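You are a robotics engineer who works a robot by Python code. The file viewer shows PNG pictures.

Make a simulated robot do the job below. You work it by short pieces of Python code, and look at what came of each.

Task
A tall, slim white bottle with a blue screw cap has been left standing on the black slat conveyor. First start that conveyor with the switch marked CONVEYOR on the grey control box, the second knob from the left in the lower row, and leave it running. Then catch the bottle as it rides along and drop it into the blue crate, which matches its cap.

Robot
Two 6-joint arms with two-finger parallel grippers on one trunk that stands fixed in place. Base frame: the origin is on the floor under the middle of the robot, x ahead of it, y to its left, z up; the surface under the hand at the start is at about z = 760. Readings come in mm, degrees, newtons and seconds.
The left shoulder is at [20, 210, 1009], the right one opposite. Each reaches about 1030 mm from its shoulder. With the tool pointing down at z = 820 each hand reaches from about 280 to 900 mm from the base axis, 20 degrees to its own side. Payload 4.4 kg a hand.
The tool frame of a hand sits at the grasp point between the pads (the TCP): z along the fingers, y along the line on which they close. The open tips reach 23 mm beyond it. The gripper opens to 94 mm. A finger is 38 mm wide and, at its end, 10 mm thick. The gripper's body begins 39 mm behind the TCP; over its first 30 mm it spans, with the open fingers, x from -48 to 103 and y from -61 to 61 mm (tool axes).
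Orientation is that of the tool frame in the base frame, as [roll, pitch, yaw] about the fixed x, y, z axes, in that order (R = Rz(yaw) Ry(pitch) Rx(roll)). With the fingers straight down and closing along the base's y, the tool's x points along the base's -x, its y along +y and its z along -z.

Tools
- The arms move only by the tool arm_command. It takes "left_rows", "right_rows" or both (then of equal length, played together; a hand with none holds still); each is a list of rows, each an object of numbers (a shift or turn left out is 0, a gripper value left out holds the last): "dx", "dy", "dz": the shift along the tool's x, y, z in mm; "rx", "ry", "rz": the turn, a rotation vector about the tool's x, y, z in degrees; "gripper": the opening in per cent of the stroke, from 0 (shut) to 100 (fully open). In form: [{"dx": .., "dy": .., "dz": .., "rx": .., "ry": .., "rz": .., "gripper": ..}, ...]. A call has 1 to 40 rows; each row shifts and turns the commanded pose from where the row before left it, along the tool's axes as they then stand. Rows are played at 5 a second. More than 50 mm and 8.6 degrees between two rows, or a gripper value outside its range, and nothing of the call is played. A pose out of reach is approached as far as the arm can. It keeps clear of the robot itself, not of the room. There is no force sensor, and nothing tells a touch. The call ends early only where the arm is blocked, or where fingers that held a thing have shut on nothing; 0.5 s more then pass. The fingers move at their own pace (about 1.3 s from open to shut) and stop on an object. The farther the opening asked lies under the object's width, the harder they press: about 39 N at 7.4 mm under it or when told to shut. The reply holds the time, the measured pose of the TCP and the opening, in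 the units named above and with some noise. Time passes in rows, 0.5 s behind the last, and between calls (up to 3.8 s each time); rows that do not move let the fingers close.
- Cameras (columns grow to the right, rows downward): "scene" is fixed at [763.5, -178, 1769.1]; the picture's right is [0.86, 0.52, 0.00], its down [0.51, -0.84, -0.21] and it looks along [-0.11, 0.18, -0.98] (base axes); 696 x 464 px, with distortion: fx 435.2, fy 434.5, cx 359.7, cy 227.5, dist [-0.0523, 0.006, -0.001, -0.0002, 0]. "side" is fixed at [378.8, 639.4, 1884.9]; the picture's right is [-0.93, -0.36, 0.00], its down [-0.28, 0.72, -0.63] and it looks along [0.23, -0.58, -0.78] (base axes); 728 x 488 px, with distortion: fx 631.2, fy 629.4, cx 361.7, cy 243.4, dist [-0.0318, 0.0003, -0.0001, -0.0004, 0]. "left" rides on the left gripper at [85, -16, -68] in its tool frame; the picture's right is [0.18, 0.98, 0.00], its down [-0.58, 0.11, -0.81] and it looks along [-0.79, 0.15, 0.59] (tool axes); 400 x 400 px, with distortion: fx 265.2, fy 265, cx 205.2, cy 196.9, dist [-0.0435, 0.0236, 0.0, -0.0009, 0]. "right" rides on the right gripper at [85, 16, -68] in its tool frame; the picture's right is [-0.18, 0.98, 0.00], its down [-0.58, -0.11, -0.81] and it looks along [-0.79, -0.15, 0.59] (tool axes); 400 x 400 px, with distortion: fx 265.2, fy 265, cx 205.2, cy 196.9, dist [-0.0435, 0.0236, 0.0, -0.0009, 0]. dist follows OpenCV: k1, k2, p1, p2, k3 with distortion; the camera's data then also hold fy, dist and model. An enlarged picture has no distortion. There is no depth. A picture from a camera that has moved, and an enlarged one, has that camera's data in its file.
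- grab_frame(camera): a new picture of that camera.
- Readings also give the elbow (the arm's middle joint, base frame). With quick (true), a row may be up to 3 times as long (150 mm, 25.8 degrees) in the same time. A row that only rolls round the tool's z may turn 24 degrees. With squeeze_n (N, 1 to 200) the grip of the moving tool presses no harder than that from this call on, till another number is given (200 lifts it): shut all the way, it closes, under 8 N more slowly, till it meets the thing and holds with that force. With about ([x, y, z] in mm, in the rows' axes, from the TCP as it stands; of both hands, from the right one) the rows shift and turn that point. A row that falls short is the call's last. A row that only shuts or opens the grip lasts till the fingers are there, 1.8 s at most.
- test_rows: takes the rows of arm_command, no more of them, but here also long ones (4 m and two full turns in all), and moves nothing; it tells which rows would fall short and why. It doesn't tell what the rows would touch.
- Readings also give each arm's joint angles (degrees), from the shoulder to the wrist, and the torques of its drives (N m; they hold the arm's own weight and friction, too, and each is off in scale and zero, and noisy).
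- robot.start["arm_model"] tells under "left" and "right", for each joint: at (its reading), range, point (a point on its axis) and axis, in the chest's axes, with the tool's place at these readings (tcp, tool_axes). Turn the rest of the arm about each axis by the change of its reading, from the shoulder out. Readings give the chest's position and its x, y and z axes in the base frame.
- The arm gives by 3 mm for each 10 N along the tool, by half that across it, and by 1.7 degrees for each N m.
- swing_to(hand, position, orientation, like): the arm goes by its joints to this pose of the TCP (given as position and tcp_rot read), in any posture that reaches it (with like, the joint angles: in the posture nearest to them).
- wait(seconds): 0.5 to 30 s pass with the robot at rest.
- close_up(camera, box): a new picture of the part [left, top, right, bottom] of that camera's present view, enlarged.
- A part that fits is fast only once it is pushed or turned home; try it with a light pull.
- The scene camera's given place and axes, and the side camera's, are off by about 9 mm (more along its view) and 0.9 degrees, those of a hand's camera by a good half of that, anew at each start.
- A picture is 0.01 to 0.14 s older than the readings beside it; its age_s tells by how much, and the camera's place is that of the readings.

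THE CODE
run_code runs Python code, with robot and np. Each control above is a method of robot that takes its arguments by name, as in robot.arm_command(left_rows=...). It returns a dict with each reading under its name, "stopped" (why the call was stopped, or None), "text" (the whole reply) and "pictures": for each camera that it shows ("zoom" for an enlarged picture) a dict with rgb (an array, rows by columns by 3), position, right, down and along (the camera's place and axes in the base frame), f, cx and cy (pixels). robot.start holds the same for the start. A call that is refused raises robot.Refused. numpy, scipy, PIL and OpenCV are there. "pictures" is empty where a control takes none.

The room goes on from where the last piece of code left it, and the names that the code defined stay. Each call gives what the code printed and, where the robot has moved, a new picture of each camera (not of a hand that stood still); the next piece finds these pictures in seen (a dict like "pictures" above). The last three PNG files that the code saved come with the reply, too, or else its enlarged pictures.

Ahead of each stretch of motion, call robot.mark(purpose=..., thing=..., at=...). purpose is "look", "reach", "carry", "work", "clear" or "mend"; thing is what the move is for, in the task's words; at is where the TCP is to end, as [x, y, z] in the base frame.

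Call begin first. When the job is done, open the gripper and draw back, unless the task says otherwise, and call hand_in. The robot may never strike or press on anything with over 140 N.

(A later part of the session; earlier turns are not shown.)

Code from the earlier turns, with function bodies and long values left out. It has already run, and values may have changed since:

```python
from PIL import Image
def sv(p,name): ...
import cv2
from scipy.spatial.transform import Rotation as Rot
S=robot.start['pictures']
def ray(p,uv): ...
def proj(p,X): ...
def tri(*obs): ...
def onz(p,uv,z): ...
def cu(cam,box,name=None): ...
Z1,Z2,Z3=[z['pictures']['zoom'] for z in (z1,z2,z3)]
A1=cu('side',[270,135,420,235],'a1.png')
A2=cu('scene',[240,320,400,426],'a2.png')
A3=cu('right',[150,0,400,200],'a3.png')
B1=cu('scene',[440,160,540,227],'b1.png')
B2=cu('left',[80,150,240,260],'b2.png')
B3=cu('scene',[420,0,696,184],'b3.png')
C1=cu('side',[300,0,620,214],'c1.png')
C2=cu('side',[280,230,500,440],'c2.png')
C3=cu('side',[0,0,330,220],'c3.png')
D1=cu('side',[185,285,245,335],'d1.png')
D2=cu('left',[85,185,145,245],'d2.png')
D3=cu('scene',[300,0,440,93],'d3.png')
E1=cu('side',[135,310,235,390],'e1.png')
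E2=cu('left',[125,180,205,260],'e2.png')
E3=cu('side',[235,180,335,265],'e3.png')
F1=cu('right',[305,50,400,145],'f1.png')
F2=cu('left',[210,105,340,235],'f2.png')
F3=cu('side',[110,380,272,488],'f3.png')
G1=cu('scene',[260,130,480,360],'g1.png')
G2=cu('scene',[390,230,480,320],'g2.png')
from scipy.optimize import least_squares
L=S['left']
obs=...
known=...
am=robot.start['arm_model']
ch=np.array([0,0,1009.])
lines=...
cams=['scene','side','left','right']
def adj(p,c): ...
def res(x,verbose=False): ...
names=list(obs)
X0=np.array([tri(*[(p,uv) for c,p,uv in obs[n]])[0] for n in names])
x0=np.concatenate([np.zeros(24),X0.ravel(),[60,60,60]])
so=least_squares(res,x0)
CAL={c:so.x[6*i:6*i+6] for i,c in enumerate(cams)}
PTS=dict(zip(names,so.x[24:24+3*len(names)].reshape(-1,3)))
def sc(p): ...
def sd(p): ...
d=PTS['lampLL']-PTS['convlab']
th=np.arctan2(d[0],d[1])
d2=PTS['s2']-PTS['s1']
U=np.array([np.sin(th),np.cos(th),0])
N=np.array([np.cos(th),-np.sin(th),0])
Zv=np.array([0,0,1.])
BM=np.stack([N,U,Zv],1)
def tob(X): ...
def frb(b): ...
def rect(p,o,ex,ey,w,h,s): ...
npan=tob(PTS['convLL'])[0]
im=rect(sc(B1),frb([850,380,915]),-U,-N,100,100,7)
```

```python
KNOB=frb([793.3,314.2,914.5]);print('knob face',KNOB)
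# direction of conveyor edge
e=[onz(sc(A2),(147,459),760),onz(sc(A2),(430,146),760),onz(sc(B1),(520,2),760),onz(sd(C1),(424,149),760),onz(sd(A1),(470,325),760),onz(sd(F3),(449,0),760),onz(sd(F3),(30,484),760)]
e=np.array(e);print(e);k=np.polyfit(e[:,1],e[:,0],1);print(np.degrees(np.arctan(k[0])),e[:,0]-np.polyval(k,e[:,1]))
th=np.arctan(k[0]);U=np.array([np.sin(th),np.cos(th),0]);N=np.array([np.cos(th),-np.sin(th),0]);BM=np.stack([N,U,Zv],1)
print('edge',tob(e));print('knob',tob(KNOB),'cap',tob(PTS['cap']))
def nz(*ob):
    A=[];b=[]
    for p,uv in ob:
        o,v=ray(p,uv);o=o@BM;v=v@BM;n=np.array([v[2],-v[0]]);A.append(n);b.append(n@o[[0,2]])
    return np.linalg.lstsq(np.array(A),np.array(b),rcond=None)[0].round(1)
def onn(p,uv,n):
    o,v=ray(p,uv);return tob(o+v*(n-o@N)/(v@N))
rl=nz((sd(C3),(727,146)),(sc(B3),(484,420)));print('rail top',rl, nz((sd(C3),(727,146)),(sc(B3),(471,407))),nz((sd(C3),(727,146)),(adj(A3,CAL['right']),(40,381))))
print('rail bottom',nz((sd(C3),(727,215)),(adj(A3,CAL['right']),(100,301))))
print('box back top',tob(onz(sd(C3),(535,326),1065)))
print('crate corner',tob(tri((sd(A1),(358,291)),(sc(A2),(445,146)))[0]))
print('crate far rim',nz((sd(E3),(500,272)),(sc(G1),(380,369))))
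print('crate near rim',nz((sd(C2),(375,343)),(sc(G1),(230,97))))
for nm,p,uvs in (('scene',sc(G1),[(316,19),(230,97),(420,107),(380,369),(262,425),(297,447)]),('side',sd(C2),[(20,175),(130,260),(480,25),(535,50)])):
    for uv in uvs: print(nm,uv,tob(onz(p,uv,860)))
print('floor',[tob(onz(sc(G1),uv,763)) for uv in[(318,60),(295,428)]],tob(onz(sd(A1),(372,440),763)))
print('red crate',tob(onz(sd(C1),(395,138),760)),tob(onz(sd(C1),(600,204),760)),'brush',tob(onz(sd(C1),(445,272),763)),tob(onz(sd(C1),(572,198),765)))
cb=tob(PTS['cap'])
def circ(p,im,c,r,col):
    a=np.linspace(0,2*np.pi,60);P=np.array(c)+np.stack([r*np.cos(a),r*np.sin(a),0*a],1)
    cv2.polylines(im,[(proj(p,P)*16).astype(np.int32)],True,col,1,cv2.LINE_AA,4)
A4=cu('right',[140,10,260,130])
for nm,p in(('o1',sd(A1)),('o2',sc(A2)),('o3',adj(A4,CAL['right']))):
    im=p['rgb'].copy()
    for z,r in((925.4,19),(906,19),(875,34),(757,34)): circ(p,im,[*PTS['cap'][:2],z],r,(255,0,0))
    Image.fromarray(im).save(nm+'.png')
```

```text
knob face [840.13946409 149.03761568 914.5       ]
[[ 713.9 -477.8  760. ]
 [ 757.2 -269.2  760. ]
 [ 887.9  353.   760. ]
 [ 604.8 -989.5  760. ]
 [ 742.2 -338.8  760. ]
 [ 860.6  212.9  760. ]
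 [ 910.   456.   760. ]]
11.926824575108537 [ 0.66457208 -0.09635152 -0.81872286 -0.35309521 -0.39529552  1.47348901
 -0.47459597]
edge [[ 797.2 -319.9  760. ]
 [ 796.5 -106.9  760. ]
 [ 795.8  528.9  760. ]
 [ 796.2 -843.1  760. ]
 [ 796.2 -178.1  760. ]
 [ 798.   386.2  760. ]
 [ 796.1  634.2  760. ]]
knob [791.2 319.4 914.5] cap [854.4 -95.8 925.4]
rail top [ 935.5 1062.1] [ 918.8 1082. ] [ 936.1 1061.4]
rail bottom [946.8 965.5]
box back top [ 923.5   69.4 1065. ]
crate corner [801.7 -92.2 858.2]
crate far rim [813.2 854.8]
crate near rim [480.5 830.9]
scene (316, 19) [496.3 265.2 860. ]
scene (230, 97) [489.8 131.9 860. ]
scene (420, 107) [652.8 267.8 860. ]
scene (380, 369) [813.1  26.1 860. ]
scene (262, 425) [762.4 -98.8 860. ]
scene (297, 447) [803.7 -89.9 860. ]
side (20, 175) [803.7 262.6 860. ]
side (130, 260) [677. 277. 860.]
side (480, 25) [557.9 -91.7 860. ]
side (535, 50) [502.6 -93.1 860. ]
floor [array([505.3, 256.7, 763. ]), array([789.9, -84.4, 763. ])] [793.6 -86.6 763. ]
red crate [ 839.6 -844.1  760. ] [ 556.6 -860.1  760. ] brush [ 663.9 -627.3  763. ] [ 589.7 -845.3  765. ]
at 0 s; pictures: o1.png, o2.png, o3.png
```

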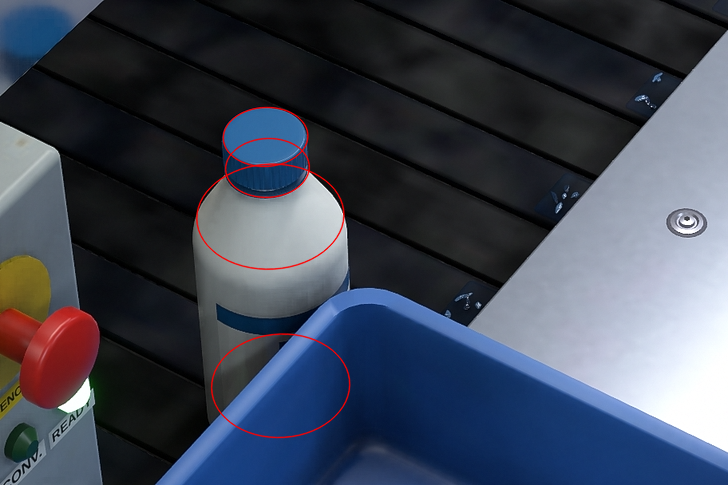

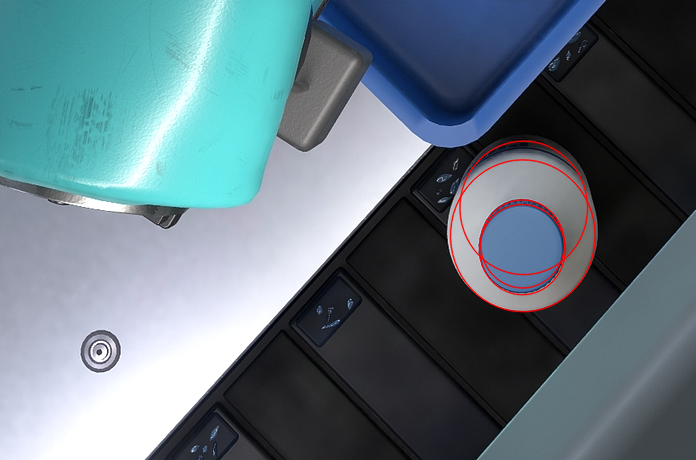

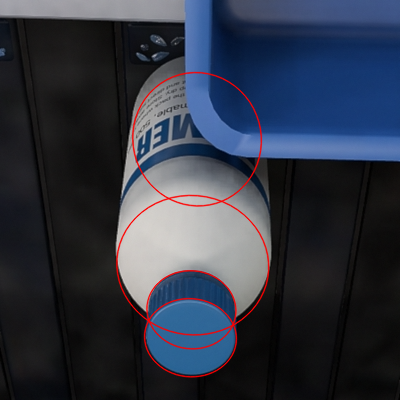

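```python
for a,b in(((465,302),(330,312)),((565,200),(210,445))): 
    X,e_=tri((sd(A1),a),(sc(A2),b));print('belt',tob(X),e_)
CH=np.array([0,0,1008.6])
def fk(h,q,full=False):
    m=am[h];R=np.eye(3);t=np.zeros(3);pts=[];axs=[]
    for i in range(7):
        p=np.array(m['point'][i]);a=np.array(m['axis'][i]);pts.append(R@p+t+CH);axs.append(R@a)
        if np.linalg.norm(a)==0: continue
        Ri=Rot.from_rotvec(a/np.linalg.norm(a)*np.radians(q[i]-m['at'][i])).as_matrix()
        t=t+R@(p-Ri@p);R=R@Ri
    P=R@np.array(m['tcp'])+t+CH;T=R@np.array(m['tool_axes']).T
    return (P,T,pts,axs) if full else (P,T)
idx=[0,1,3,4,5,6]
def ik(h,P,T,q0,lim=True):
    rg=np.array(am[h]['range'])[idx]
    def f(x):
        q=np.zeros(7);q[idx]=x;p,R=fk(h,q)
        return np.r_[p-P,200*Rot.from_matrix(R@T.T).as_rotvec()]
    x0=np.array(q0,float)[idx]
    s=least_squares(f,np.clip(x0,rg[:,0]+.01,rg[:,1]-.01),bounds=(rg[:,0],rg[:,1])) if lim else least_squares(f,x0)
    q=np.zeros(7);q[idx]=s.x;return q,np.linalg.norm(s.fun)
def rv(a,deg): return Rot.from_rotvec(np.array(a,float)*np.radians(deg)).as_matrix()
def knobT(ang,tilt):
    T0=np.stack([Zv,np.cross(N,Zv),N],1)   # camera up, fingers along N
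    return rv(N,ang)@rv(U,tilt)@T0      # +ang: clockwise seen from the robot
rng=np.random.default_rng(0)
for tilt in(0,10,20):
  for ang in(-40,0,40):
    T=knobT(ang,tilt);P=KNOB+N*12-T[:,2]*23
    sols=[]
    for k in range(14):
        q0=np.array([0,30,0,90,rng.uniform(-160,160),rng.uniform(-100,100),rng.uniform(-170,170)])
        q,e=ik('left',P,T,q0)
        if e<0.5 and not any(np.abs(q-s).max()<2 for s in sols): sols.append(q)
    print(tilt,ang,T[:,2].round(2),[s.round(0).tolist() for s in sols])
```

```text
belt [ 817.3 -207.3  738.4] [0.5, 0.5]
belt [ 816.2 -300.6  733.9] [1.1, 1.1]
0 -40 [ 0.98 -0.21 -0.  ] [[-5.0, 58.0, 0.0, 95.0, -7.0, -59.0, -156.0], [7.0, 59.0, 0.0, 89.0, 158.0, 55.0, 32.0]]
0 0 [ 0.98 -0.21  0.  ] [[7.0, 59.0, 0.0, 89.0, 158.0, 55.0, -8.0], [-5.0, 58.0, 0.0, 95.0, -7.0, -59.0, 164.0]]
0 40 [ 0.98 -0.21  0.  ] [[-5.0, 58.0, 0.0, 95.0, -7.0, -59.0, 124.0], [7.0, 59.0, 0.0, 89.0, 158.0, 55.0, -48.0]]
10 -40 [ 0.94 -0.31 -0.13] [[-4.0, 56.0, 0.0, 95.0, -14.0, -48.0, -152.0], [7.0, 56.0, 0.0, 86.0, 147.0, 42.0, 41.0]]
10 0 [ 0.96 -0.2  -0.17] [[6.0, 56.0, 0.0, 89.0, 160.0, 43.0, -9.0], [-6.0, 55.0, 0.0, 94.0, -2.0, -46.0, 161.0]]
10 40 [ 0.99 -0.09 -0.13] [[-8.0, 57.0, 0.0, 92.0, 7.0, -50.0, 116.0]]
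20 -40 [ 0.87 -0.41 -0.26] [[7.0, 54.0, 0.0, 81.0, 129.0, 30.0, 59.0], [-3.0, 53.0, 0.0, 95.0, -24.0, -37.0, -144.0]]
20 0 [ 0.92 -0.19 -0.34] [[5.0, 53.0, 0.0, 89.0, 163.0, 30.0, -10.0], [-7.0, 53.0, 0.0, 91.0, 6.0, -31.0, 155.0]]
20 40 [ 0.96  0.02 -0.26] [[-10.0, 56.0, 0.0, 88.0, 24.0, -42.0, 103.0]]
at 0 s; pictures: none, as the robot has not moved
```

```python
H1=cu('side',[305,330,455,432]);H2=cu('scene',[325,0,425,75])
PL=np.array([523.2,258.9,1099.1]);TL=np.diag([-1.,1,-1])
def box(p,im,P,T,xr,yr,zr,col):
    c=np.array([[x,y,z] for x in xr for y in yr for z in zr],float)
    uv=(proj(p,P+c@T.T)*16).astype(int)
    for i in range(8):
        for b in(1,2,4):
            if not i&b: cv2.line(im,tuple(map(int,uv[i])),tuple(map(int,uv[i|b])),col,1,cv2.LINE_AA,4)
for nm,p in(('o1',sd(H1)),('o2',sc(H2))):
    im=p['rgb'].copy()
    box(p,im,PL,TL,(-25,25),(-61,61),(-39,-95),(255,0,0))
    box(p,im,PL,TL,(-19,19),(47,57),(23,-20),(255,255,0));box(p,im,PL,TL,(-19,19),(-47,-57),(23,-20),(255,255,0))
    box(p,im,PL,TL,(-48,-25),(-20,20),(-45,-90),(0,255,0))
    Image.fromarray(im).save(nm+'.png')
H3=cu('side',[235,280,385,410],'o3.png')
```

```text
at 0 s; pictures: o1.png, o2.png, o3.png
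```

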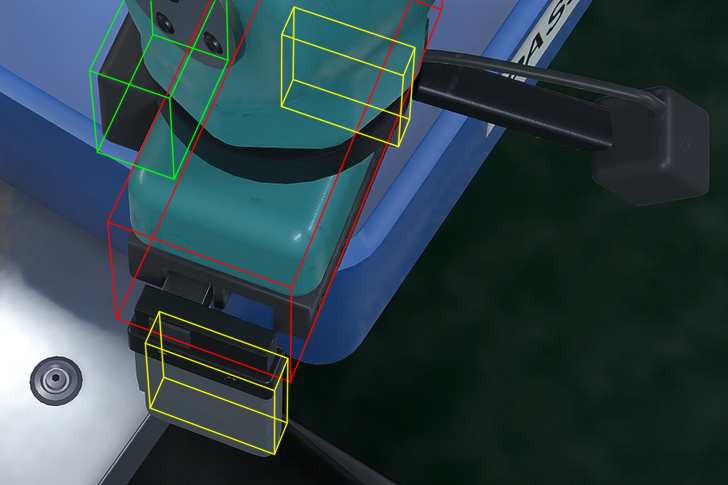

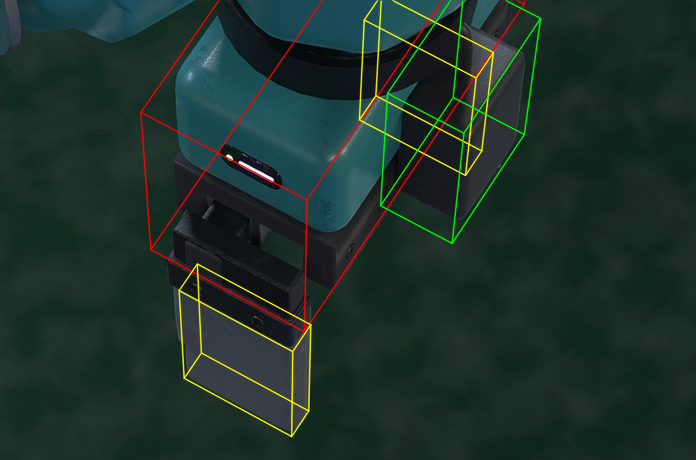

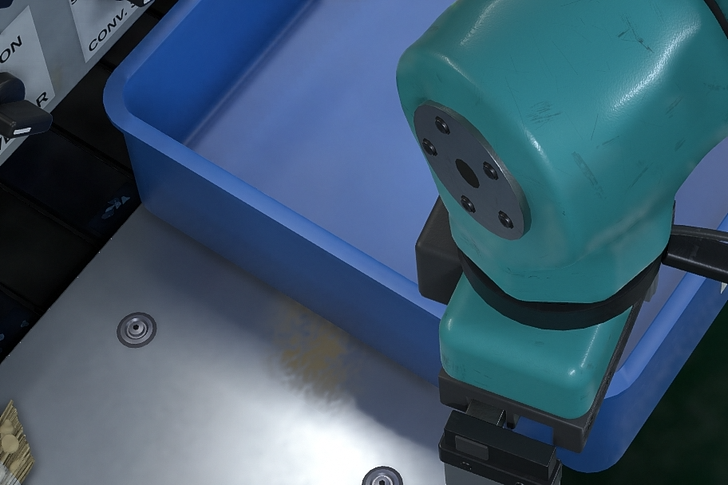

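```python
def pose(r,h): return np.array(r[h+'_position'],float),Rot.from_euler('xyz',r[h+'_tcp_rot'],degrees=True).as_matrix()
def mkrows(P,T,tg):
    rows=[]
    for g in tg:
        P2,T2=g[0],g[1];d=T.T@(P2-P);w=np.degrees(Rot.from_matrix(T.T@T2).as_rotvec())
        r=dict(zip(('dx','dy','dz','rx','ry','rz'),[round(float(v),3) for v in(*d,*w)]))
        if len(g)>2 and g[2] is not None: r['gripper']=round(float(g[2]),1)
        rows.append(r);P,T=P2,T2
    return rows
def mx(rows): return max(np.linalg.norm([r['dx'],r['dy'],r['dz']]) for r in rows).round(1),max(np.linalg.norm([r['rx'],r['ry'],r['rz']]) for r in rows).round(1)
def ss(s): s=np.clip(s,0,1);return s*s*(3-2*s)
def trap(s,a=0.15):
    s=np.clip(s,0,1);v=1/(1-a)
    return v*s*s/(2*a) if s<a else (1-v*(1-s)**2/(2*a) if s>1-a else v*(s-a/2))
TK=knobT(-40,0);PPRE=KNOB-N*(23+25)
q0=np.array(am['left']['at']);q1,e=ik('left',PPRE,TK,[7,59,0,89,158,55,32]);print(q1.round(1),e)
n=32;tgL=[]
for i in range(1,n+1):
    s=i/n;q=q0+(q1-q0)*ss(s);q[4:]=(q0+(q1-q0)*trap(s/0.9))[4:]
    P,T,pts,axs=fk('left',q,True);tgL.append((P,T,100-58*ss(s)))
    if i%2==0: print(i,'tcp',tob(P),'tip',tob(P+23*T[:,2]),'cam',tob(P+T@[90,-16,-68]),'wr',tob(pts[5]),'hous',tob(pts[5]-111*axs[5]),'elb',pts[3].round(0))
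TR=rv(U,-20)@np.stack([-N,U,-Zv],1);print(TR[:,2]@BM)
CAPB=tob(PTS['cap']);ZG=929.5;UW=-290.
PW=frb([CAPB[0],UW,ZG+45])
PR0,TR0=fk('right',am['right']['at']);PL0,TL0=fk('left',q0)
def slerp(A,B,s): return A@Rot.from_rotvec(Rot.from_matrix(A.T@B).as_rotvec()*s).as_matrix()
tgR=[(PR0+(PW-PR0)*ss(i/n),slerp(TR0,TR,ss(i/n)),100) for i in range(1,n+1)]
for u in(-290,-400,-500,-600,-650): print(u,[np.round(v,1) for v in ik('right',frb([CAPB[0],u,ZG]),TR,am['right']['at'])],ik('right',frb([CAPB[0]-20,u,ZG+150]),TR,am['right']['at'])[1].round(1))
rowsL=mkrows(PL0,TL0,tgL);rowsR=mkrows(PR0,TR0,tgR);print(mx(rowsL),mx(rowsR))
print(robot.test_rows(left_rows=rowsL,right_rows=rowsR)['text'])
```

```text
[  8.1  56.    0.   96.  157.6  59.7  30.7] 5.224690158783637e-13
2 tcp [ 455.9  353.6 1092.4] tip [ 455.5  352.5 1069.4] cam [ 373.5  320.  1163.6] wr [ 458.9  362.5 1269.1] hous [ 436.3  254.  1275. ] elb [ 185.  326. 1432.]
4 tcp [ 449.2  329.2 1076.2] tip [ 447.9  324.6 1053.7] cam [ 374.3  298.6 1156.3] wr [ 459.3  364.8 1249.3] hous [ 448.2  256.7 1272.1] elb [ 195.  324. 1429.]
6 tcp [ 444.6  291.9 1059.8] tip [ 442.6  282.4 1039. ] cam [ 380.6  268.5 1151.2] wr [ 459.3  364.6 1220.5] hous [ 466.5  263.5 1265.7] elb [ 210.  323. 1423.]
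8 tcp [ 448.4  254.7 1048.4] tip [ 446.7  240.9 1030.1] cam [ 395.6  241.9 1148.6] wr [ 461.3  361.4 1189.1] hous [ 487.8  274.4 1252.7] elb [ 230.  321. 1414.]
10 tcp [ 461.4  221.  1041.5] tip [ 460.9  203.5 1026.5] cam [ 419.1  221.2 1147.3] wr [ 465.   355.5 1156.4] hous [ 510.4  289.1 1232.8] elb [ 253.  319. 1401.]
12 tcp [ 483.7  193.5 1037.6] tip [ 485.4  173.5 1026.5] cam [ 450.   208.5 1145.5] wr [ 470.5  347.6 1123.7] hous [ 532.4  306.8 1206.3] elb [ 277.  318. 1386.]
14 tcp [ 514.5  174.9 1035.1] tip [ 519.3  153.7 1027.7] cam [ 486.7  205.3 1141.3] wr [ 477.8  338.4 1092. ] hous [ 551.9  326.7 1173.8] elb [ 302.  319. 1368.]
16 tcp [ 552.1  167.2 1031.6] tip [ 560.6  146.1 1027.7] cam [ 526.5  212.4 1133. ] wr [ 487.2  329.  1061.8] hous [ 567.4  347.4 1136.2] elb [ 327.  320. 1346.]
18 tcp [ 593.8  171.4 1025.5] tip [ 606.2  152.1 1024.4] cam [ 566.6  229.6 1119.6] wr [ 498.6  320.4 1033.8] hous [ 578.   367.7 1095.3] elb [ 350.  322. 1323.]
20 tcp [ 636.4  187.9 1015.3] tip [ 652.6  171.5 1016.2] cam [ 603.6  255.9 1100.5] wr [ 512.1  313.6 1008.2] hous [ 583.   386.3 1052.9] elb [ 370.  326. 1299.]
22 tcp [ 676.4  215.5 1000.4] tip [ 695.8  203.3 1002.4] cam [ 634.7  289.5 1076.3] wr [527.2 309.5 985.4] hous [ 582.8  402.  1011.3] elb [ 388.  329. 1275.]
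24 tcp [710.5 252.4 981.5] tip [732.2 245.1 983.5] cam [ 657.7  327.9 1048.4] wr [543.4 308.7 965.8] hous [578.2 413.9 972.5] elb [ 402.  333. 1252.]
26 tcp [733.6 290.7 958.8] tip [756.4 287.9 960.2] cam [ 670.2  363.7 1019.1] wr [558.1 311.6 948.7] hous [571.7 421.4 939.4] elb [ 413.  336. 1232.]
28 tcp [742.3 312.9 936.2] tip [765.3 312.5 936.8] cam [674.1 383.4 994.2] wr [565.4 315.9 932.2] hous [567.6 425.6 915.5] elb [ 420.  339. 1216.]
30 tcp [743.2 318.1 920.2] tip [766.2 318.1 920.4] cam [675.  388.3 978.6] wr [566.2 318.6 919.2] hous [566.5 428.1 901.4] elb [ 425.  341. 1206.]
32 tcp [743.2 319.4 914.5] tip [766.2 319.4 914.5] cam [675.2 389.6 973.2] wr [566.2 319.5 914.4] hous [566.2 429.  896.5] elb [ 427.  342. 1202.]
[ 3.42020143e-01 -9.80348377e-18 -9.39692621e-01]
-290 [array([ 10.8,  46.1,   0. ,  76. , -31.9,  37.2,  19.8]), np.float64(0.0)] 0.0
-400 [array([ 18.6,  46.5,   0. ,  68.2, -23.7,  40.6,   4.6]), np.float64(0.0)] 0.0
-500 [array([ 25.5,  49.6,   0. ,  55.4, -16.3,  47.4,  -9. ]), np.float64(0.0)] 0.0
-600 [array([ 32.1,  58.8,   0. ,  30.2,  -9.9,  61.7, -21.3]), np.float64(0.0)] 1.9
-650 [array([ 35.1,  65.7,   0. ,  12.9,  -8. ,  69.2, -26. ]), np.float64(12.2)] 20.5
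(np.float64(27.2), np.float64(8.4)) (np.float64(14.4), np.float64(1.1))
every row is in reach
at 0 s; pictures: scene, side
```

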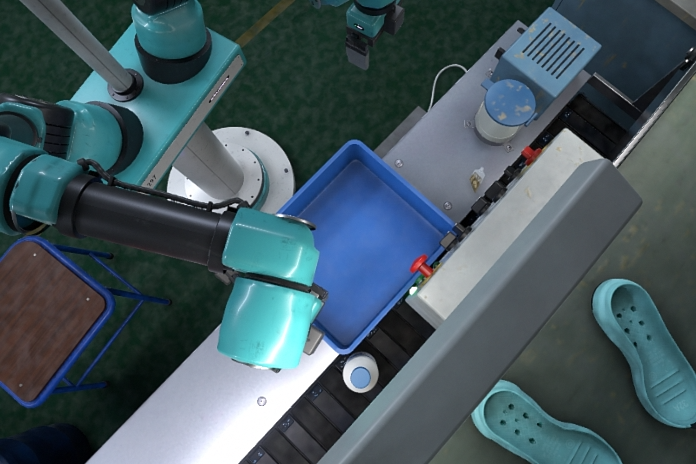

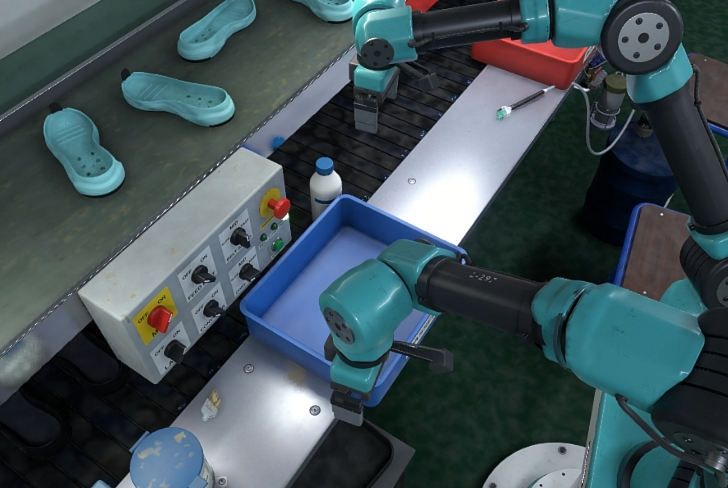

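```python
robot.mark(purpose='reach',thing='switch marked CONVEYOR',at=PPRE.round(1).tolist())
r=robot.arm_command(left_rows=rowsL,right_rows=rowsR);print(r['text']);print(r['pictures'].keys())
for h,P,T in(('left',PPRE,TK),('right',PW,TR)):
    p,t=pose(r,h);print(h,tob(p),(p-P).round(1),np.degrees(Rot.from_matrix(T.T@t).as_rotvec()).round(2))
```

```text
t: 6.8
left_position: [792.8, 159.7, 914.5]
left_tcp_rot: [90.2, -50.0, 77.9]
left_gripper_width: 40.3
left_joint angles: [8.1, 56.0, 0.0, 96.0, 157.4, 59.6, 30.7]
left_joint torques: [-12.65, -32.64, 2.31, -5.96, 0.3, 1.14, -0.19]
left_elbow: [426.3, 342.0, 1202.9]
right_position: [775.6, -460.7, 975.5]
right_tcp_rot: [-179.9, 20.3, 168.3]
right_gripper_width: 93.9
right_joint angles: [9.5, 43.6, 0.0, 74.1, -29.8, 41.4, 17.7]
right_joint torques: [-11.22, -36.57, -0.82, -8.87, -1.04, -0.53, -0.13]
right_elbow: [365.2, -370.2, 1279.2]
left joints allow a turn about the tool's z of: [200.0, -140.0]
right joints allow a turn about the tool's z of: [150.0, -190.0]
chest position: [-0.5, -0.2, 1007.7]
chest axes: [[1.0, 0.0, 0.0], [0.0, 1.0, 0.0], [0.0, 0.0, 1.0]]
dict_keys([])
left [742.7 320.1 914.5] [-0.4  0.7  0. ] [ 0.07 -0.11  0.  ]
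right [ 854.1 -290.5  975.5] [-0.4 -0.4  1. ] [ 0.02 -0.3  -0.21]
at 7 s; pictures: scene, right, left, side
```

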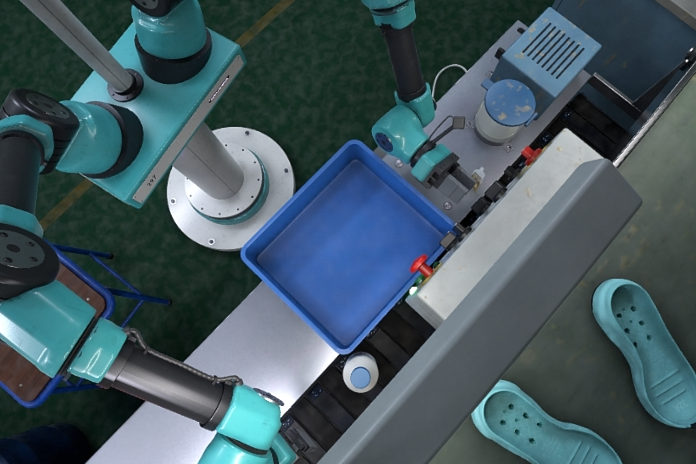

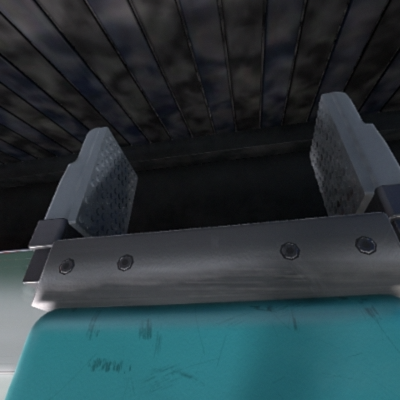

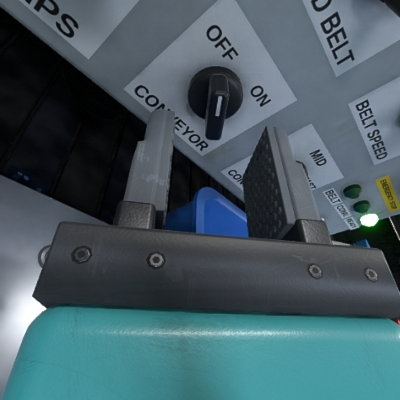

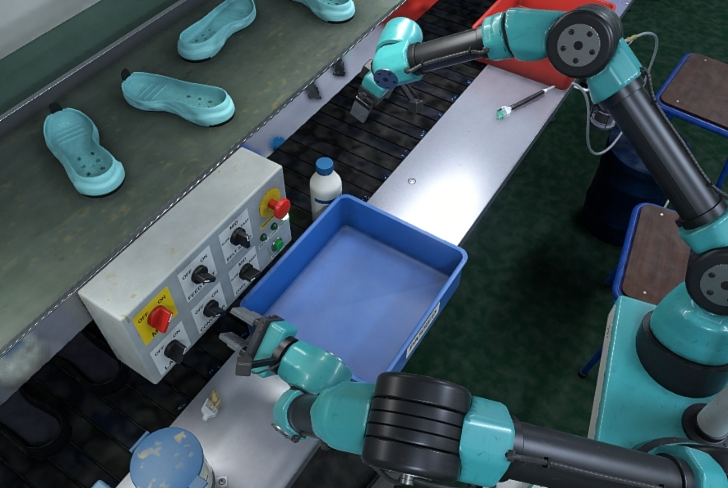

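```python
import time
g=robot.grab_frame(camera='side');print(g.keys(),g['text'],g.get('t'))
PLm,TLm=pose(r,'left');PRm,TRm=pose(r,'right')
I1=cu('side',[190,285,310,375]);I2=cu('side',[320,60,425,135]);I3=cu('scene',[420,150,510,220])
for nm,p,P,T,w in(('o1',sd(I1),PPRE,TK,20.1),('o2',sd(I2),PW,TR,47),('o3',sc(I3),PPRE,TK,20.1)):
    im=np.clip(p['rgb']*1.6,0,255).astype(np.uint8)
    box(p,im,P,T,(-19,19),(w,w+10),(23,-20),(255,255,0));box(p,im,P,T,(-19,19),(-w,-w-10),(23,-20),(255,255,0))
    box(p,im,KNOB,TK,(-22,22),(-6,6),(0,20),(255,0,0))
    Image.fromarray(im).save(nm+'.png')
```

```text
dict_keys(['stopped', 'text', 'taken', 'pictures']) taken None
at 7 s; pictures: o1.png, o2.png, o3.png
```

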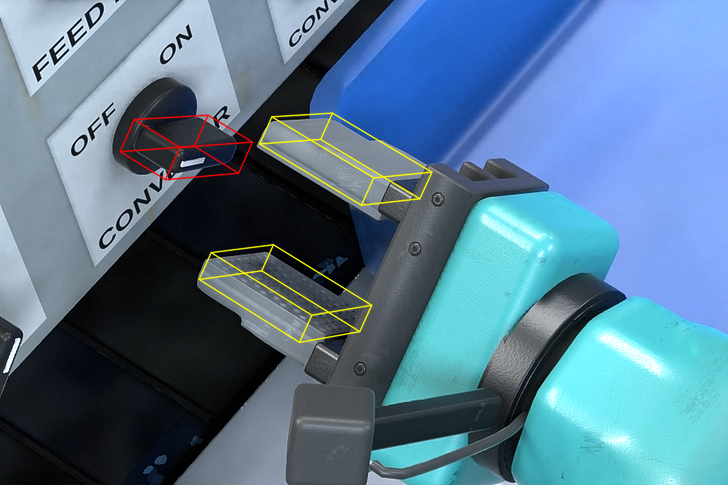

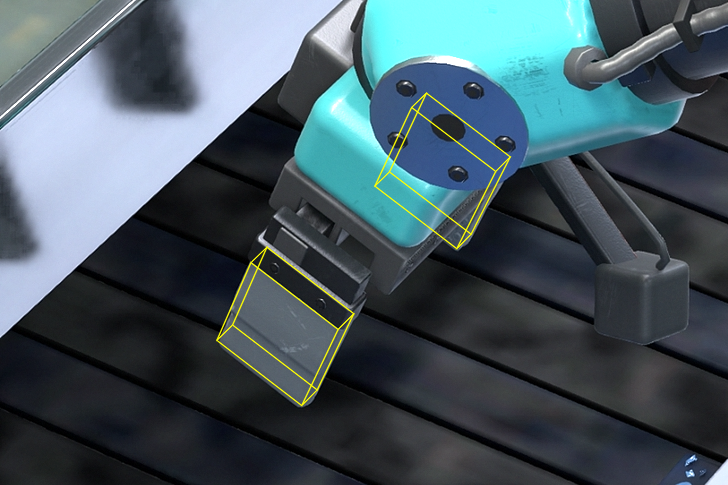

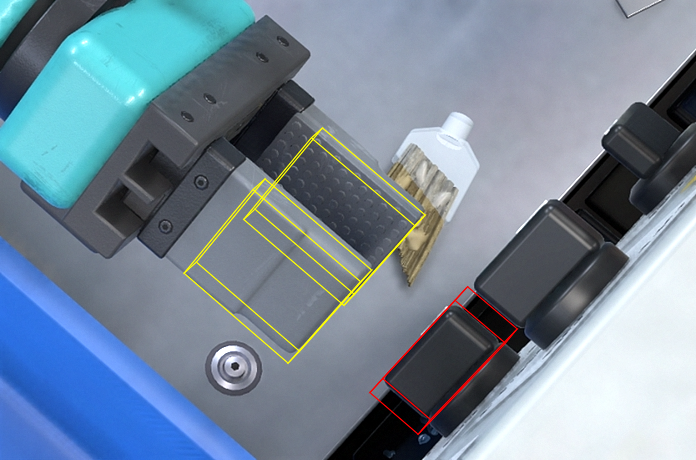

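```python
def hc(p,h,T):
    c=CAL[h];M=T@np.diag([-1.,1,-1]).T
    return adj(p,np.r_[M@c[:3],M@c[3:]])
J1=cu('left',[110,40,330,260])
for nm,p in(('o1',hc(J1,'left',TLm)),):
    im=np.clip(p['rgb']*1.6,0,255).astype(np.uint8);w=20.1
    box(p,im,PPRE,TK,(-19,19),(w,w+10),(23,-20),(255,255,0));box(p,im,PPRE,TK,(-19,19),(-w,-w-10),(23,-20),(255,255,0))
    box(p,im,KNOB,TK,(-22,22),(-6,6),(0,20),(255,0,0))
    Image.fromarray(im).resize((800,800),Image.BICUBIC).save(nm+'.png')
t0=time.time();z=robot.close_up(camera='side',box=[290,40,430,190]);print(z.keys(),z.get('t'),z['text'],time.time()-t0)
K0=z['pictures']['zoom'];sv(K0,'o2.png')
uv=proj(sd(K0),PTS['cap'])[0];print(uv,K0['rgb'][int(uv[1])-1:int(uv[1])+30:4,int(uv[0])])
```

```text
dict_keys(['stopped', 'text', '3.21 times; it has an f, cx and cy of its own', 'pictures']) None 3.21 times; it has an f, cx and cy of its own 1.1950955390930176
[249.8700084  398.27638061] [[ 48 101 153]
 [ 47 101 153]
 [ 49 104 156]
 [ 49 104 156]
 [ 49 102 154]
 [ 41  84 128]
 [ 15  53  91]
 [ 11  47  83]]
at 7 s; pictures: o1.png, o2.png
```

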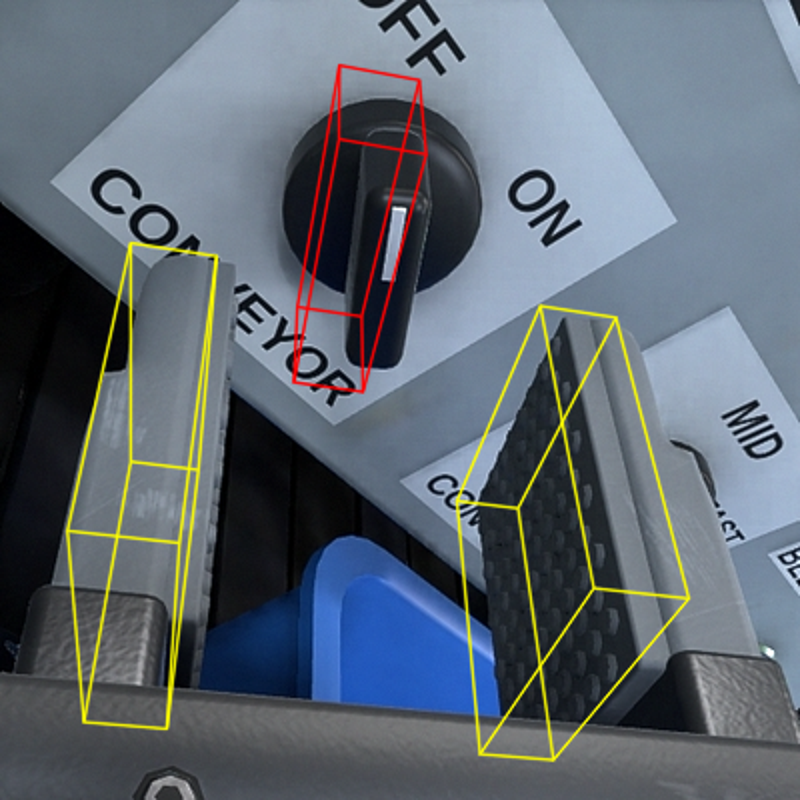

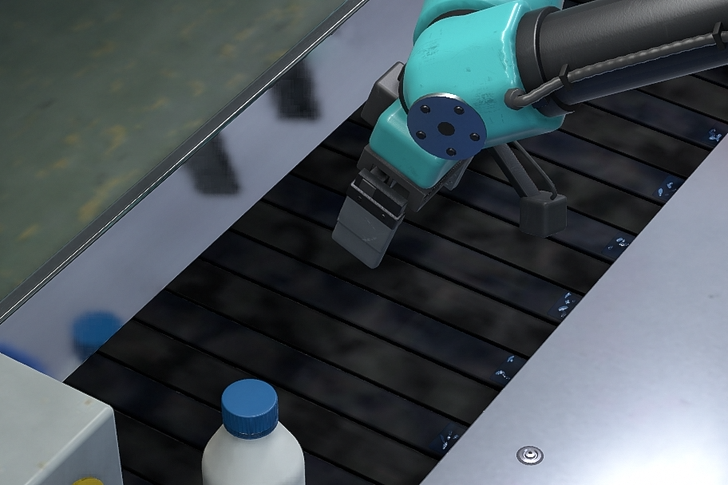

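```python
kb=tob(KNOB)
def markang(p,uc,zc=914.5,n=None):
    im=rect(p,frb([n or kb[0],uc+22,zc+22]),-U,-Zv,44,44,10).astype(float).mean(2)
    ys,xs=np.mgrid[:440,:440];lab,nl=ndi.label(im>0.7*im.max())
    out=[]
    for i in range(1,nl+1):
        m=lab==i
        if 1200<m.sum()<5000:
            Pp=np.stack([xs[m],ys[m]],1)/10-22;c=Pp.mean(0);v=np.linalg.svd(Pp-c,full_matrices=False)[2][0]
            v=v*np.sign(-v[1]);out.append((c.round(1),round(np.degrees(np.arctan2(v[0],-v[1])),1),m.sum()))
    return out
from scipy import ndimage as ndi
print('conv side',markang(sd(D1),kb[1]),'hand',markang(hc(J1,'left',TLm),kb[1]),'hand0',markang(adj(D2,CAL['left']),kb[1]))
print('lamps side',markang(sd(E1),kb[1]+100),'hand0',markang(adj(E2,CAL['left']),kb[1]+100))
def capu(p,dbg=False):
    # top view of the cap's plane along its track, 1 px per mm
    im=rect(sd(p),frb([CAPB[0]-30,60,925.4]),N,-U,61,660,1).astype(np.float32)
    d=np.linalg.norm(im-np.array([47,101,153],np.float32),axis=2);m=np.clip((48-d)/22,0,1).astype(np.float32)
    k=(np.hypot(*np.mgrid[-18:19,-18:19])<=18).astype(np.float32);k/=k.sum()
    s=cv2.filter2D(m,-1,k,borderType=cv2.BORDER_CONSTANT);j,i=np.unravel_index(s[:,24:37].argmax(),s[:,24:37].shape);i+=24
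    ys,xs=np.mgrid[:660,:61];w=m*(np.hypot(ys-j,xs-i)<25)
    return 60-(w*ys).sum()/max(w.sum(),1),CAPB[0]-30+(w*xs).sum()/max(w.sum(),1),float(s[j,i])
print(capu(K0),capu(g['pictures']['side']),capu(seen['side']),CAPB)
ts=[robot.wait(seconds=0.5)['t']];ts.append(robot.wait(seconds=0.5)['t'])
t0=time.time();g=robot.grab_frame(camera='side');print('wall',time.time()-t0,g['pictures']['side']['age_s']);ts.append(robot.wait(seconds=0.5)['t'])
t0=time.time();g=robot.grab_frame(camera='side');t1=time.time();print(capu(g['pictures']['side']),time.time()-t1);time.sleep(1);ts.append(robot.wait(seconds=0.5)['t'])
print(ts)
```

```text
conv side [(array([-17.9,  -9.9]), np.float64(-67.0), np.int64(3280)), (array([-6.7, -7.5]), np.float64(-44.4), np.int64(2621))] hand [] hand0 [(array([-6.6, -7.3]), np.float64(-45.0), np.int64(2388)), (array([-20.1,  15.7]), np.float64(-1.2), np.int64(1326))]
lamps side [(array([ 6.3, -7.8]), np.float64(45.0), np.int64(2520))] hand0 [(array([ 6.3, -7.1]), np.float64(45.1), np.int64(2351))]
(np.float64(-96.07160563176035), np.float64(855.3953183013342), 0.9849665760993958) (np.float64(-95.72620207305752), np.float64(856.2698028184523), 0.9052650928497314) (np.float64(-95.6980388315429), np.float64(856.3030446376081), 0.905978798866272) [854.4 -95.8 925.4]
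wall 1.448828935623169 0.071
(np.float64(-95.69487587139622), np.float64(856.27435140499), 0.9043101668357849) 0.01917576789855957
[7.3, 7.8, 8.3, 8.8]
at 9 s; pictures: scene, side
```

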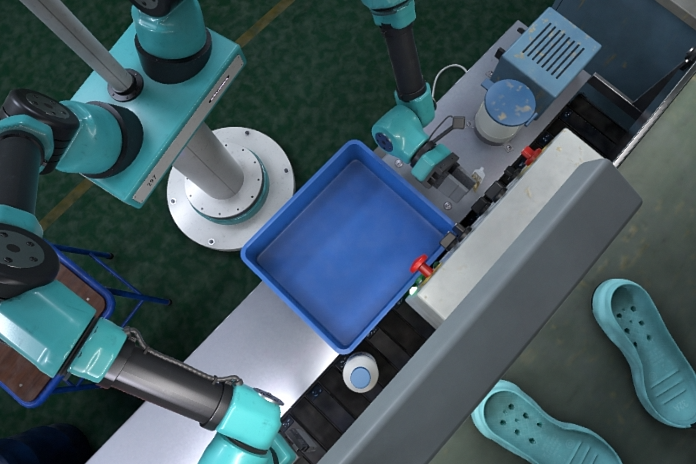

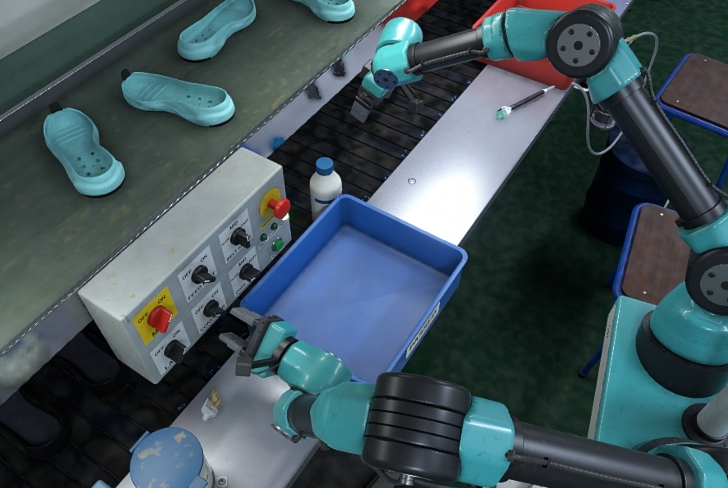

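```python
KC=frb([kb[0],319.2,915.3]);PG=KC+N*(16-23);TA=knobT(-45,0)
tg=[(PPRE+(PG-PPRE)*ss(i/5),slerp(TK,TA,ss(i/3)),42 if i<3 else 30) for i in range(1,6)]+[(PG,TA,0)]
rows=mkrows(PPRE,TK,tg)
# the turn, release and withdrawal, tested ahead
TB=knobT(45.5,0);PB=PG-N*100+Zv*45
tg2=[(PG,knobT(-45+90.5*trap(i/13,0.15),0),0) for i in range(1,14)]+[(PG,TB,0),(PG,TB,36)]
tg2+=[(PG-N*100*ss(i/5)+Zv*45*ss((i-1.5)/3.5),TB,36) for i in range(1,6)]
rowsT=mkrows(PG,TA,tg2);print(mx(rowsT),robot.test_rows(left_rows=rows+rowsT)['text'],ik('left',PB,TB,[7,59,0,89,158,55,-50]))
robot.mark(purpose='reach',thing='switch marked CONVEYOR',at=PG.round(1).tolist())
r=robot.arm_command(left_rows=rows);print(r['text']);print(tob(pose(r,'left')[0]),tob(PG))
cu('side',[180,270,300,360],'o1.png');
```

```text
(np.float64(33.3), np.float64(8.2)) every row is in reach (array([  8.46943635,  47.53515492,   0.        , 108.10813603,
       157.85994569,  63.13844926, -56.19252958]), np.float64(2.9512734382780517e-13))
t: 10.9
left_position: [833.5, 148.0, 915.5]
left_tcp_rot: [89.9, -45.3, 78.1]
left_gripper_width: 10.3
left_joint angles: [6.7, 58.9, 0.0, 87.7, 157.8, 54.6, 37.1]
left_joint torques: [-10.67, -32.89, 2.25, -6.77, 0.88, 0.72, -0.28]
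left_elbow: [438.1, 327.8, 1184.0]
right_position: [775.3, -460.8, 975.5]
right_tcp_rot: [-179.8, 20.3, 168.3]
right_gripper_width: 93.9
right_joint angles: [9.5, 43.6, 0.0, 74.1, -29.8, 41.4, 17.7]
right_joint torques: [-11.37, -36.31, -1.06, -9.63, -0.89, -0.37, -0.12]
right_elbow: [366.9, -373.2, 1280.9]
left joints allow a turn about the tool's z of: [210.0, -130.0]
chest position: [-0.5, -0.2, 1007.7]
chest axes: [[1.0, -0.0001, 0.0001], [0.0001, 1.0, 0.0], [-0.0001, 0.0, 1.0]]
[784.9 317.1 915.5] [784.2 319.2 915.3]
at 11 s; pictures: scene, left, side, o1.png
```

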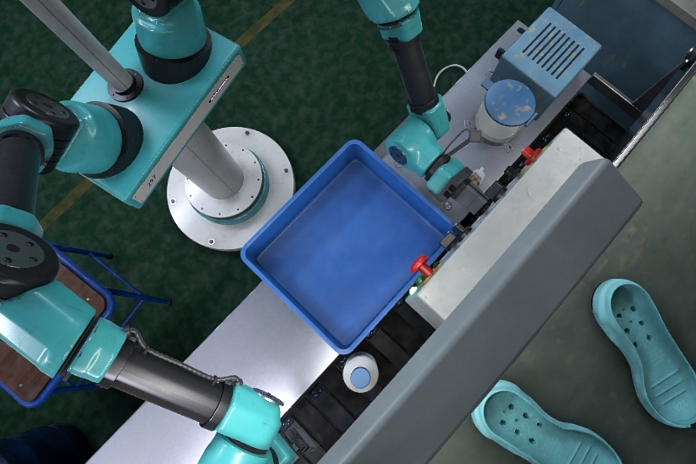

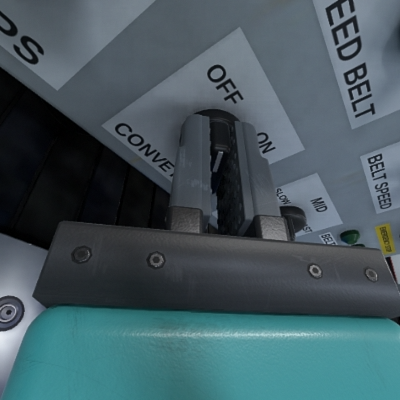

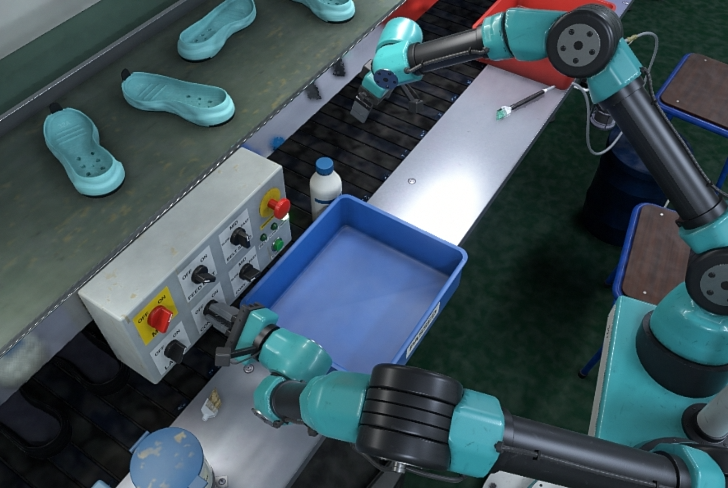

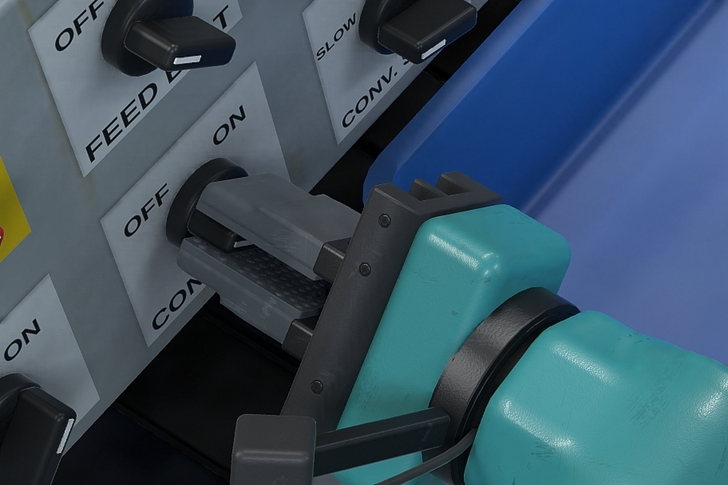

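```python
def catch_targets(us,v):
    # us: cap's place when the call starts, arm lag included; v<0 mm/s
    T1=0.6
    while abs(us+v*T1-UW)/T1>140 and T1<3: T1+=0.2
    ue=us+v*T1;Td0=T1-0.2;Td1=Td0+0.8;Tl=Td1+1.4;Te=Tl+1.4
    tg=[]
    for i in range(1,int(round(Te/0.2))+1):
        t=0.2*i
        if t<T1-1e-6:
            s=t/T1;u=UW+(ue-UW)*ss(s)+v*T1*(s**3-s**2)
        elif t<=Tl+0.2: u=us+v*t
        else:
            a=min(t-Tl-0.2,0.4);u=us+v*(Tl+0.2+a-a*a/0.8)
        z=ZG+45*(1-ss((t-Td0)/0.8))+150*ss((t-Tl)/1.4)
        b=ss((t-Tl-0.5)/0.9)
        tg.append((frb([CAPB[0]-35*b,u+30*b,z]),TR,100 if t<Td1-1e-6 else 0))
    return tg,frb([CAPB[0],us+v*Tl,ZG])
def track(look,wait,smp,t,D):
    for it in range(40):
        ok=[s for s in smp if s[3]>0.7]
        if len(ok)<2 or (len(ok)<3 and abs(ok[-1][1]-CAPB[1])<4):
            if len(smp)>4: return None
            w=0.5
        else:
            use=np.array(ok[1:] if len(ok)>2 and ok[-1][0]-ok[1][0]>1.5 else ok)[-5:]
            v,c=np.polyfit(use[:,0],use[:,1],1)
            if v>-1.0: return None
            tgo=(UW-v*0.3-c)/v-0.25;rem=tgo-(t+D)
            print('t %.1f u %.1f v %.1f D %.2f rem %.1f'%(t,use[-1,1],v,D,rem))
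            if rem<D+1.4:
                if rem>0.2 or c+v*(t+D+0.5+3.5)>-520: t=wait(round(float(max(0.5,rem)),1))
                else: t=t+D-min(0.4*D,0.4)
                return c+v*(t+0.25),v
            w=min(max(0.5,rem-D-0.9),2.5)
        w=round(float(w),1);t2=wait(w);D=max(0,t2-t-w);t=t2;smp.append(look(t))
for v_,D_ in((-12,.3),(-30,1.2),(-55,1.2)):
    st={'t':5+D_}
    def lk(t): return (t,-96+v_*(t-1.3),854,0.9)
    def wt(w): st['t']+=w+D_;return st['t']
    o=track(lk,wt,[lk(3.),lk(st['t'])],st['t'],D_);tg,at=catch_targets(*o)
    rw=mkrows(PW,TR,tg);print(o,len(rw),mx(rw),tob(at),robot.test_rows(right_rows=rw)['text'])
    if v_==-30: print([(tob(g[0]).tolist(),g[2]) for g in tg])
```

```text
t 5.3 u -144.0 v -12.0 D 0.30 rem 11.3
t 8.1 u -177.6 v -12.0 D 0.30 rem 8.5
t 10.9 u -211.2 v -12.0 D 0.30 rem 5.7
t 13.7 u -244.8 v -12.0 D 0.30 rem 2.9
t 15.7 u -268.8 v -12.0 D 0.30 rem 0.9
(np.float64(-286.19999999999993), np.float64(-11.999999999999988)) 20 (np.float64(33.6), np.float64(0.0)) [ 854.4 -317.4  929.5] every row is in reach
t 6.2 u -243.0 v -30.0 D 1.20 rem -0.2
(np.float64(-301.5), np.float64(-30.000000000000007)) 20 (np.float64(33.6), np.float64(0.0)) [ 854.4 -379.5  929.5] every row is in reach
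[([854.4, -296.3, 974.5], 100), ([854.4, -309.2, 974.5], 100), ([854.4, -319.5, 967.5], 100), ([854.4, -325.5, 952.0], 100), ([854.4, -331.5, 936.5], 100), ([854.4, -337.5, 929.5], 0), ([854.4, -343.5, 929.5], 0), ([854.4, -349.5, 929.5], 0), ([854.4, -355.5, 929.5], 0), ([854.4, -361.5, 929.5], 0), ([854.4, -367.5, 929.5], 0), ([854.4, -373.5, 929.5], 0), ([854.4, -379.5, 929.5], 0), ([854.4, -385.5, 937.8], 0), ([854.4, -390.0, 959.2], 0), ([853.2, -390.5, 988.5], 0), ([845.3, -383.7, 1020.5], 0), ([834.0, -374.0, 1049.8], 0), ([823.8, -365.3, 1071.2], 0), ([819.4, -361.5, 1079.5], 0)]
t 6.2 u -365.5 v -55.0 D 1.20 rem -3.1
(np.float64(-423.25), np.float64(-55.00000000000001)) 25 (np.float64(38.7), np.float64(0.0)) [ 854.4 -621.2  929.5] right hand would fall short: row 19, 20, 21 (row 19: the arm is stretched; short by 12.0 mm and 0.0 degrees; another posture of the arm reaches the last pose)
at 11 s; pictures: scene, side
```

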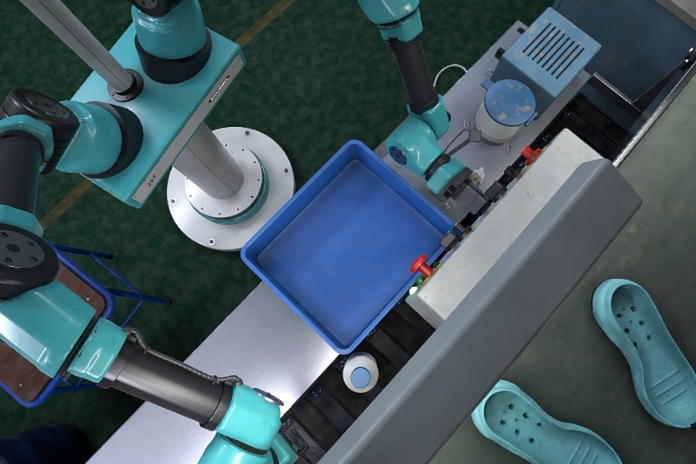

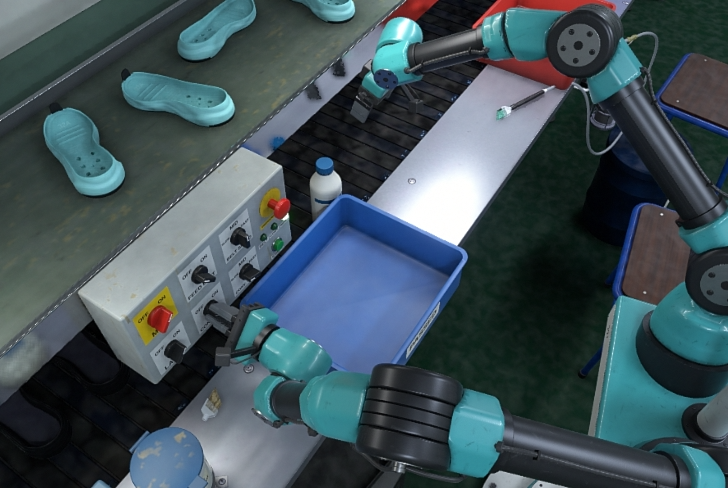

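```python
_k=(np.hypot(*np.mgrid[-18:19,-18:19])<=18).astype(np.float32);_k/=_k.sum();_ys,_xs=np.mgrid[:660,:61]
def capu(p):
    im=rect(sd(p),frb([CAPB[0]-30,60,925.4]),N,-U,61,660,1).astype(np.float32);B=im[...,2]+1e-3
    Bc=(B*((im[...,1]/B>0.52)&(im[...,1]/B<0.82)&(im[...,0]/B<0.52))).astype(np.float32)
    s=cv2.filter2D(Bc,-1,_k,borderType=cv2.BORDER_CONSTANT)[:,24:37];j,i=np.unravel_index(s.argmax(),s.shape);i+=24
    rr=np.hypot(_ys-j,_xs-i);top=max(np.median(Bc[rr<12]),1)
    w=np.clip((Bc-0.7*top)/(0.2*top),0,1)*(rr<25)
    return 60-(w*_ys).sum()/max(w.sum(),1),CAPB[0]-30+(w*_xs).sum()/max(w.sum(),1),float(w[rr<=18].mean()*(top>108))
c0=capu(seen['side']);print(c0);assert abs(c0[0]-CAPB[1])<2 and c0[2]>0.85
frames=[]
def look(t):
    p=robot.grab_frame(camera='side')['pictures']['side'];frames.append(p);u,n_,s=capu(p)
    print('  sample %.2f u %.1f n %.1f score %.2f'%(t-p['age_s'],u,n_,s));return (t-p['age_s'],u-c0[0]+CAPB[1],n_,s)
def wt(w): return robot.wait(seconds=w)['t']
robot.mark(purpose='work',thing='switch marked CONVEYOR',at=PG.round(1).tolist())
r1=robot.arm_command(left_rows=rowsT[:13]);print(r1['t'],r1['stopped'],r1['left_tcp_rot'],r1['left_gripper_width'],r1['left_joint torques'])
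smp=[look(r1['t'])];t=r1['t'];D=0.8;released=False
if smp[0][1]>CAPB[1]-75:
    robot.mark(purpose='clear',thing='switch marked CONVEYOR',at=PB.round(1).tolist())
    r2=robot.arm_command(left_rows=rowsT[14:]);released=True;t=r2['t'];D=max(0.1,t-r1['t']-2.1);print(t,r2['stopped'])
    smp.append(look(t))
o=track(look,wt,smp,t,D);print(o)
if o:
    tgC,at=catch_targets(*o);rw=mkrows(PW,TR,tgC)
    robot.mark(purpose='reach',thing='white bottle with a blue screw cap',at=at.round(1).tolist())
    if released: r3=robot.arm_command(right_rows=rw)
    else:
        lr=[{'gripper':36}]*5+rowsT[15:];r3=robot.arm_command(right_rows=rw,left_rows=lr+[{'dx':0}]*(len(rw)-len(lr)))
    print(r3['text'])
```

```text
(np.float64(-95.63410621416196), np.float64(855.2203381018506), 0.9878740310668945)
13.8 None [-90.0, -45.0, -101.8] 10.3 [-4.52, -33.81, 2.37, -7.81, 1.18, 0.85, -0.31]
  sample 13.71 u -105.9 n 855.3 score 0.98
16.6 None
  sample 16.50 u -131.5 n 855.1 score 0.99
t 16.6 u -131.6 v -9.2 D 0.70 rem 15.9
  sample 19.77 u -161.8 n 855.1 score 0.99
t 19.9 u -161.9 v -9.3 D 0.80 rem 12.3
  sample 23.33 u -191.9 n 855.0 score 0.99
t 23.4 u -192.1 v -8.8 D 1.00 rem 9.4
  sample 26.58 u -220.1 n 854.3 score 0.98
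t 26.7 u -220.2 v -8.7 D 0.80 rem 6.5
  sample 29.88 u -242.3 n 848.4 score 0.95
t 30.0 u -242.4 v -8.3 D 0.80 rem 3.9
  sample 32.93 u -274.8 n 846.9 score 0.00
t 33.0 u -242.4 v -8.3 D 0.80 rem 0.9
(np.float64(-287.51114450490417), np.float64(-8.33734208962211))
t: 39.4
left_position: [734.7, 169.8, 959.7]
left_tcp_rot: [-90.0, -44.2, -101.8]
left_gripper_width: 33.7
left_joint angles: [8.4, 47.5, 0.0, 108.3, 158.1, 63.3, -56.6]
left_joint torques: [-11.23, -29.9, 2.37, -5.32, 0.42, 1.05, -0.19]
left_elbow: [389.1, 359.7, 1259.2]
right_position: [742.2, -446.5, 1079.4]
right_tcp_rot: [-179.9, 20.0, 168.3]
right_gripper_width: 36.9
right_joint angles: [5.7, 34.7, 0.0, 76.0, -27.9, 49.2, 17.2]
right_joint torques: [-11.09, -35.46, -1.24, -12.26, -1.37, -0.67, -0.24]
right_elbow: [321.1, -365.4, 1335.1]
right joints allow a turn about the tool's z of: [150.0, -190.0]
chest position: [-0.5, -0.2, 1007.7]
chest axes: [[1.0, 0.0, 0.0], [0.0, 1.0, 0.0], [0.0, 0.0, 1.0]]
at 40 s; pictures: scene, right, left, side
```

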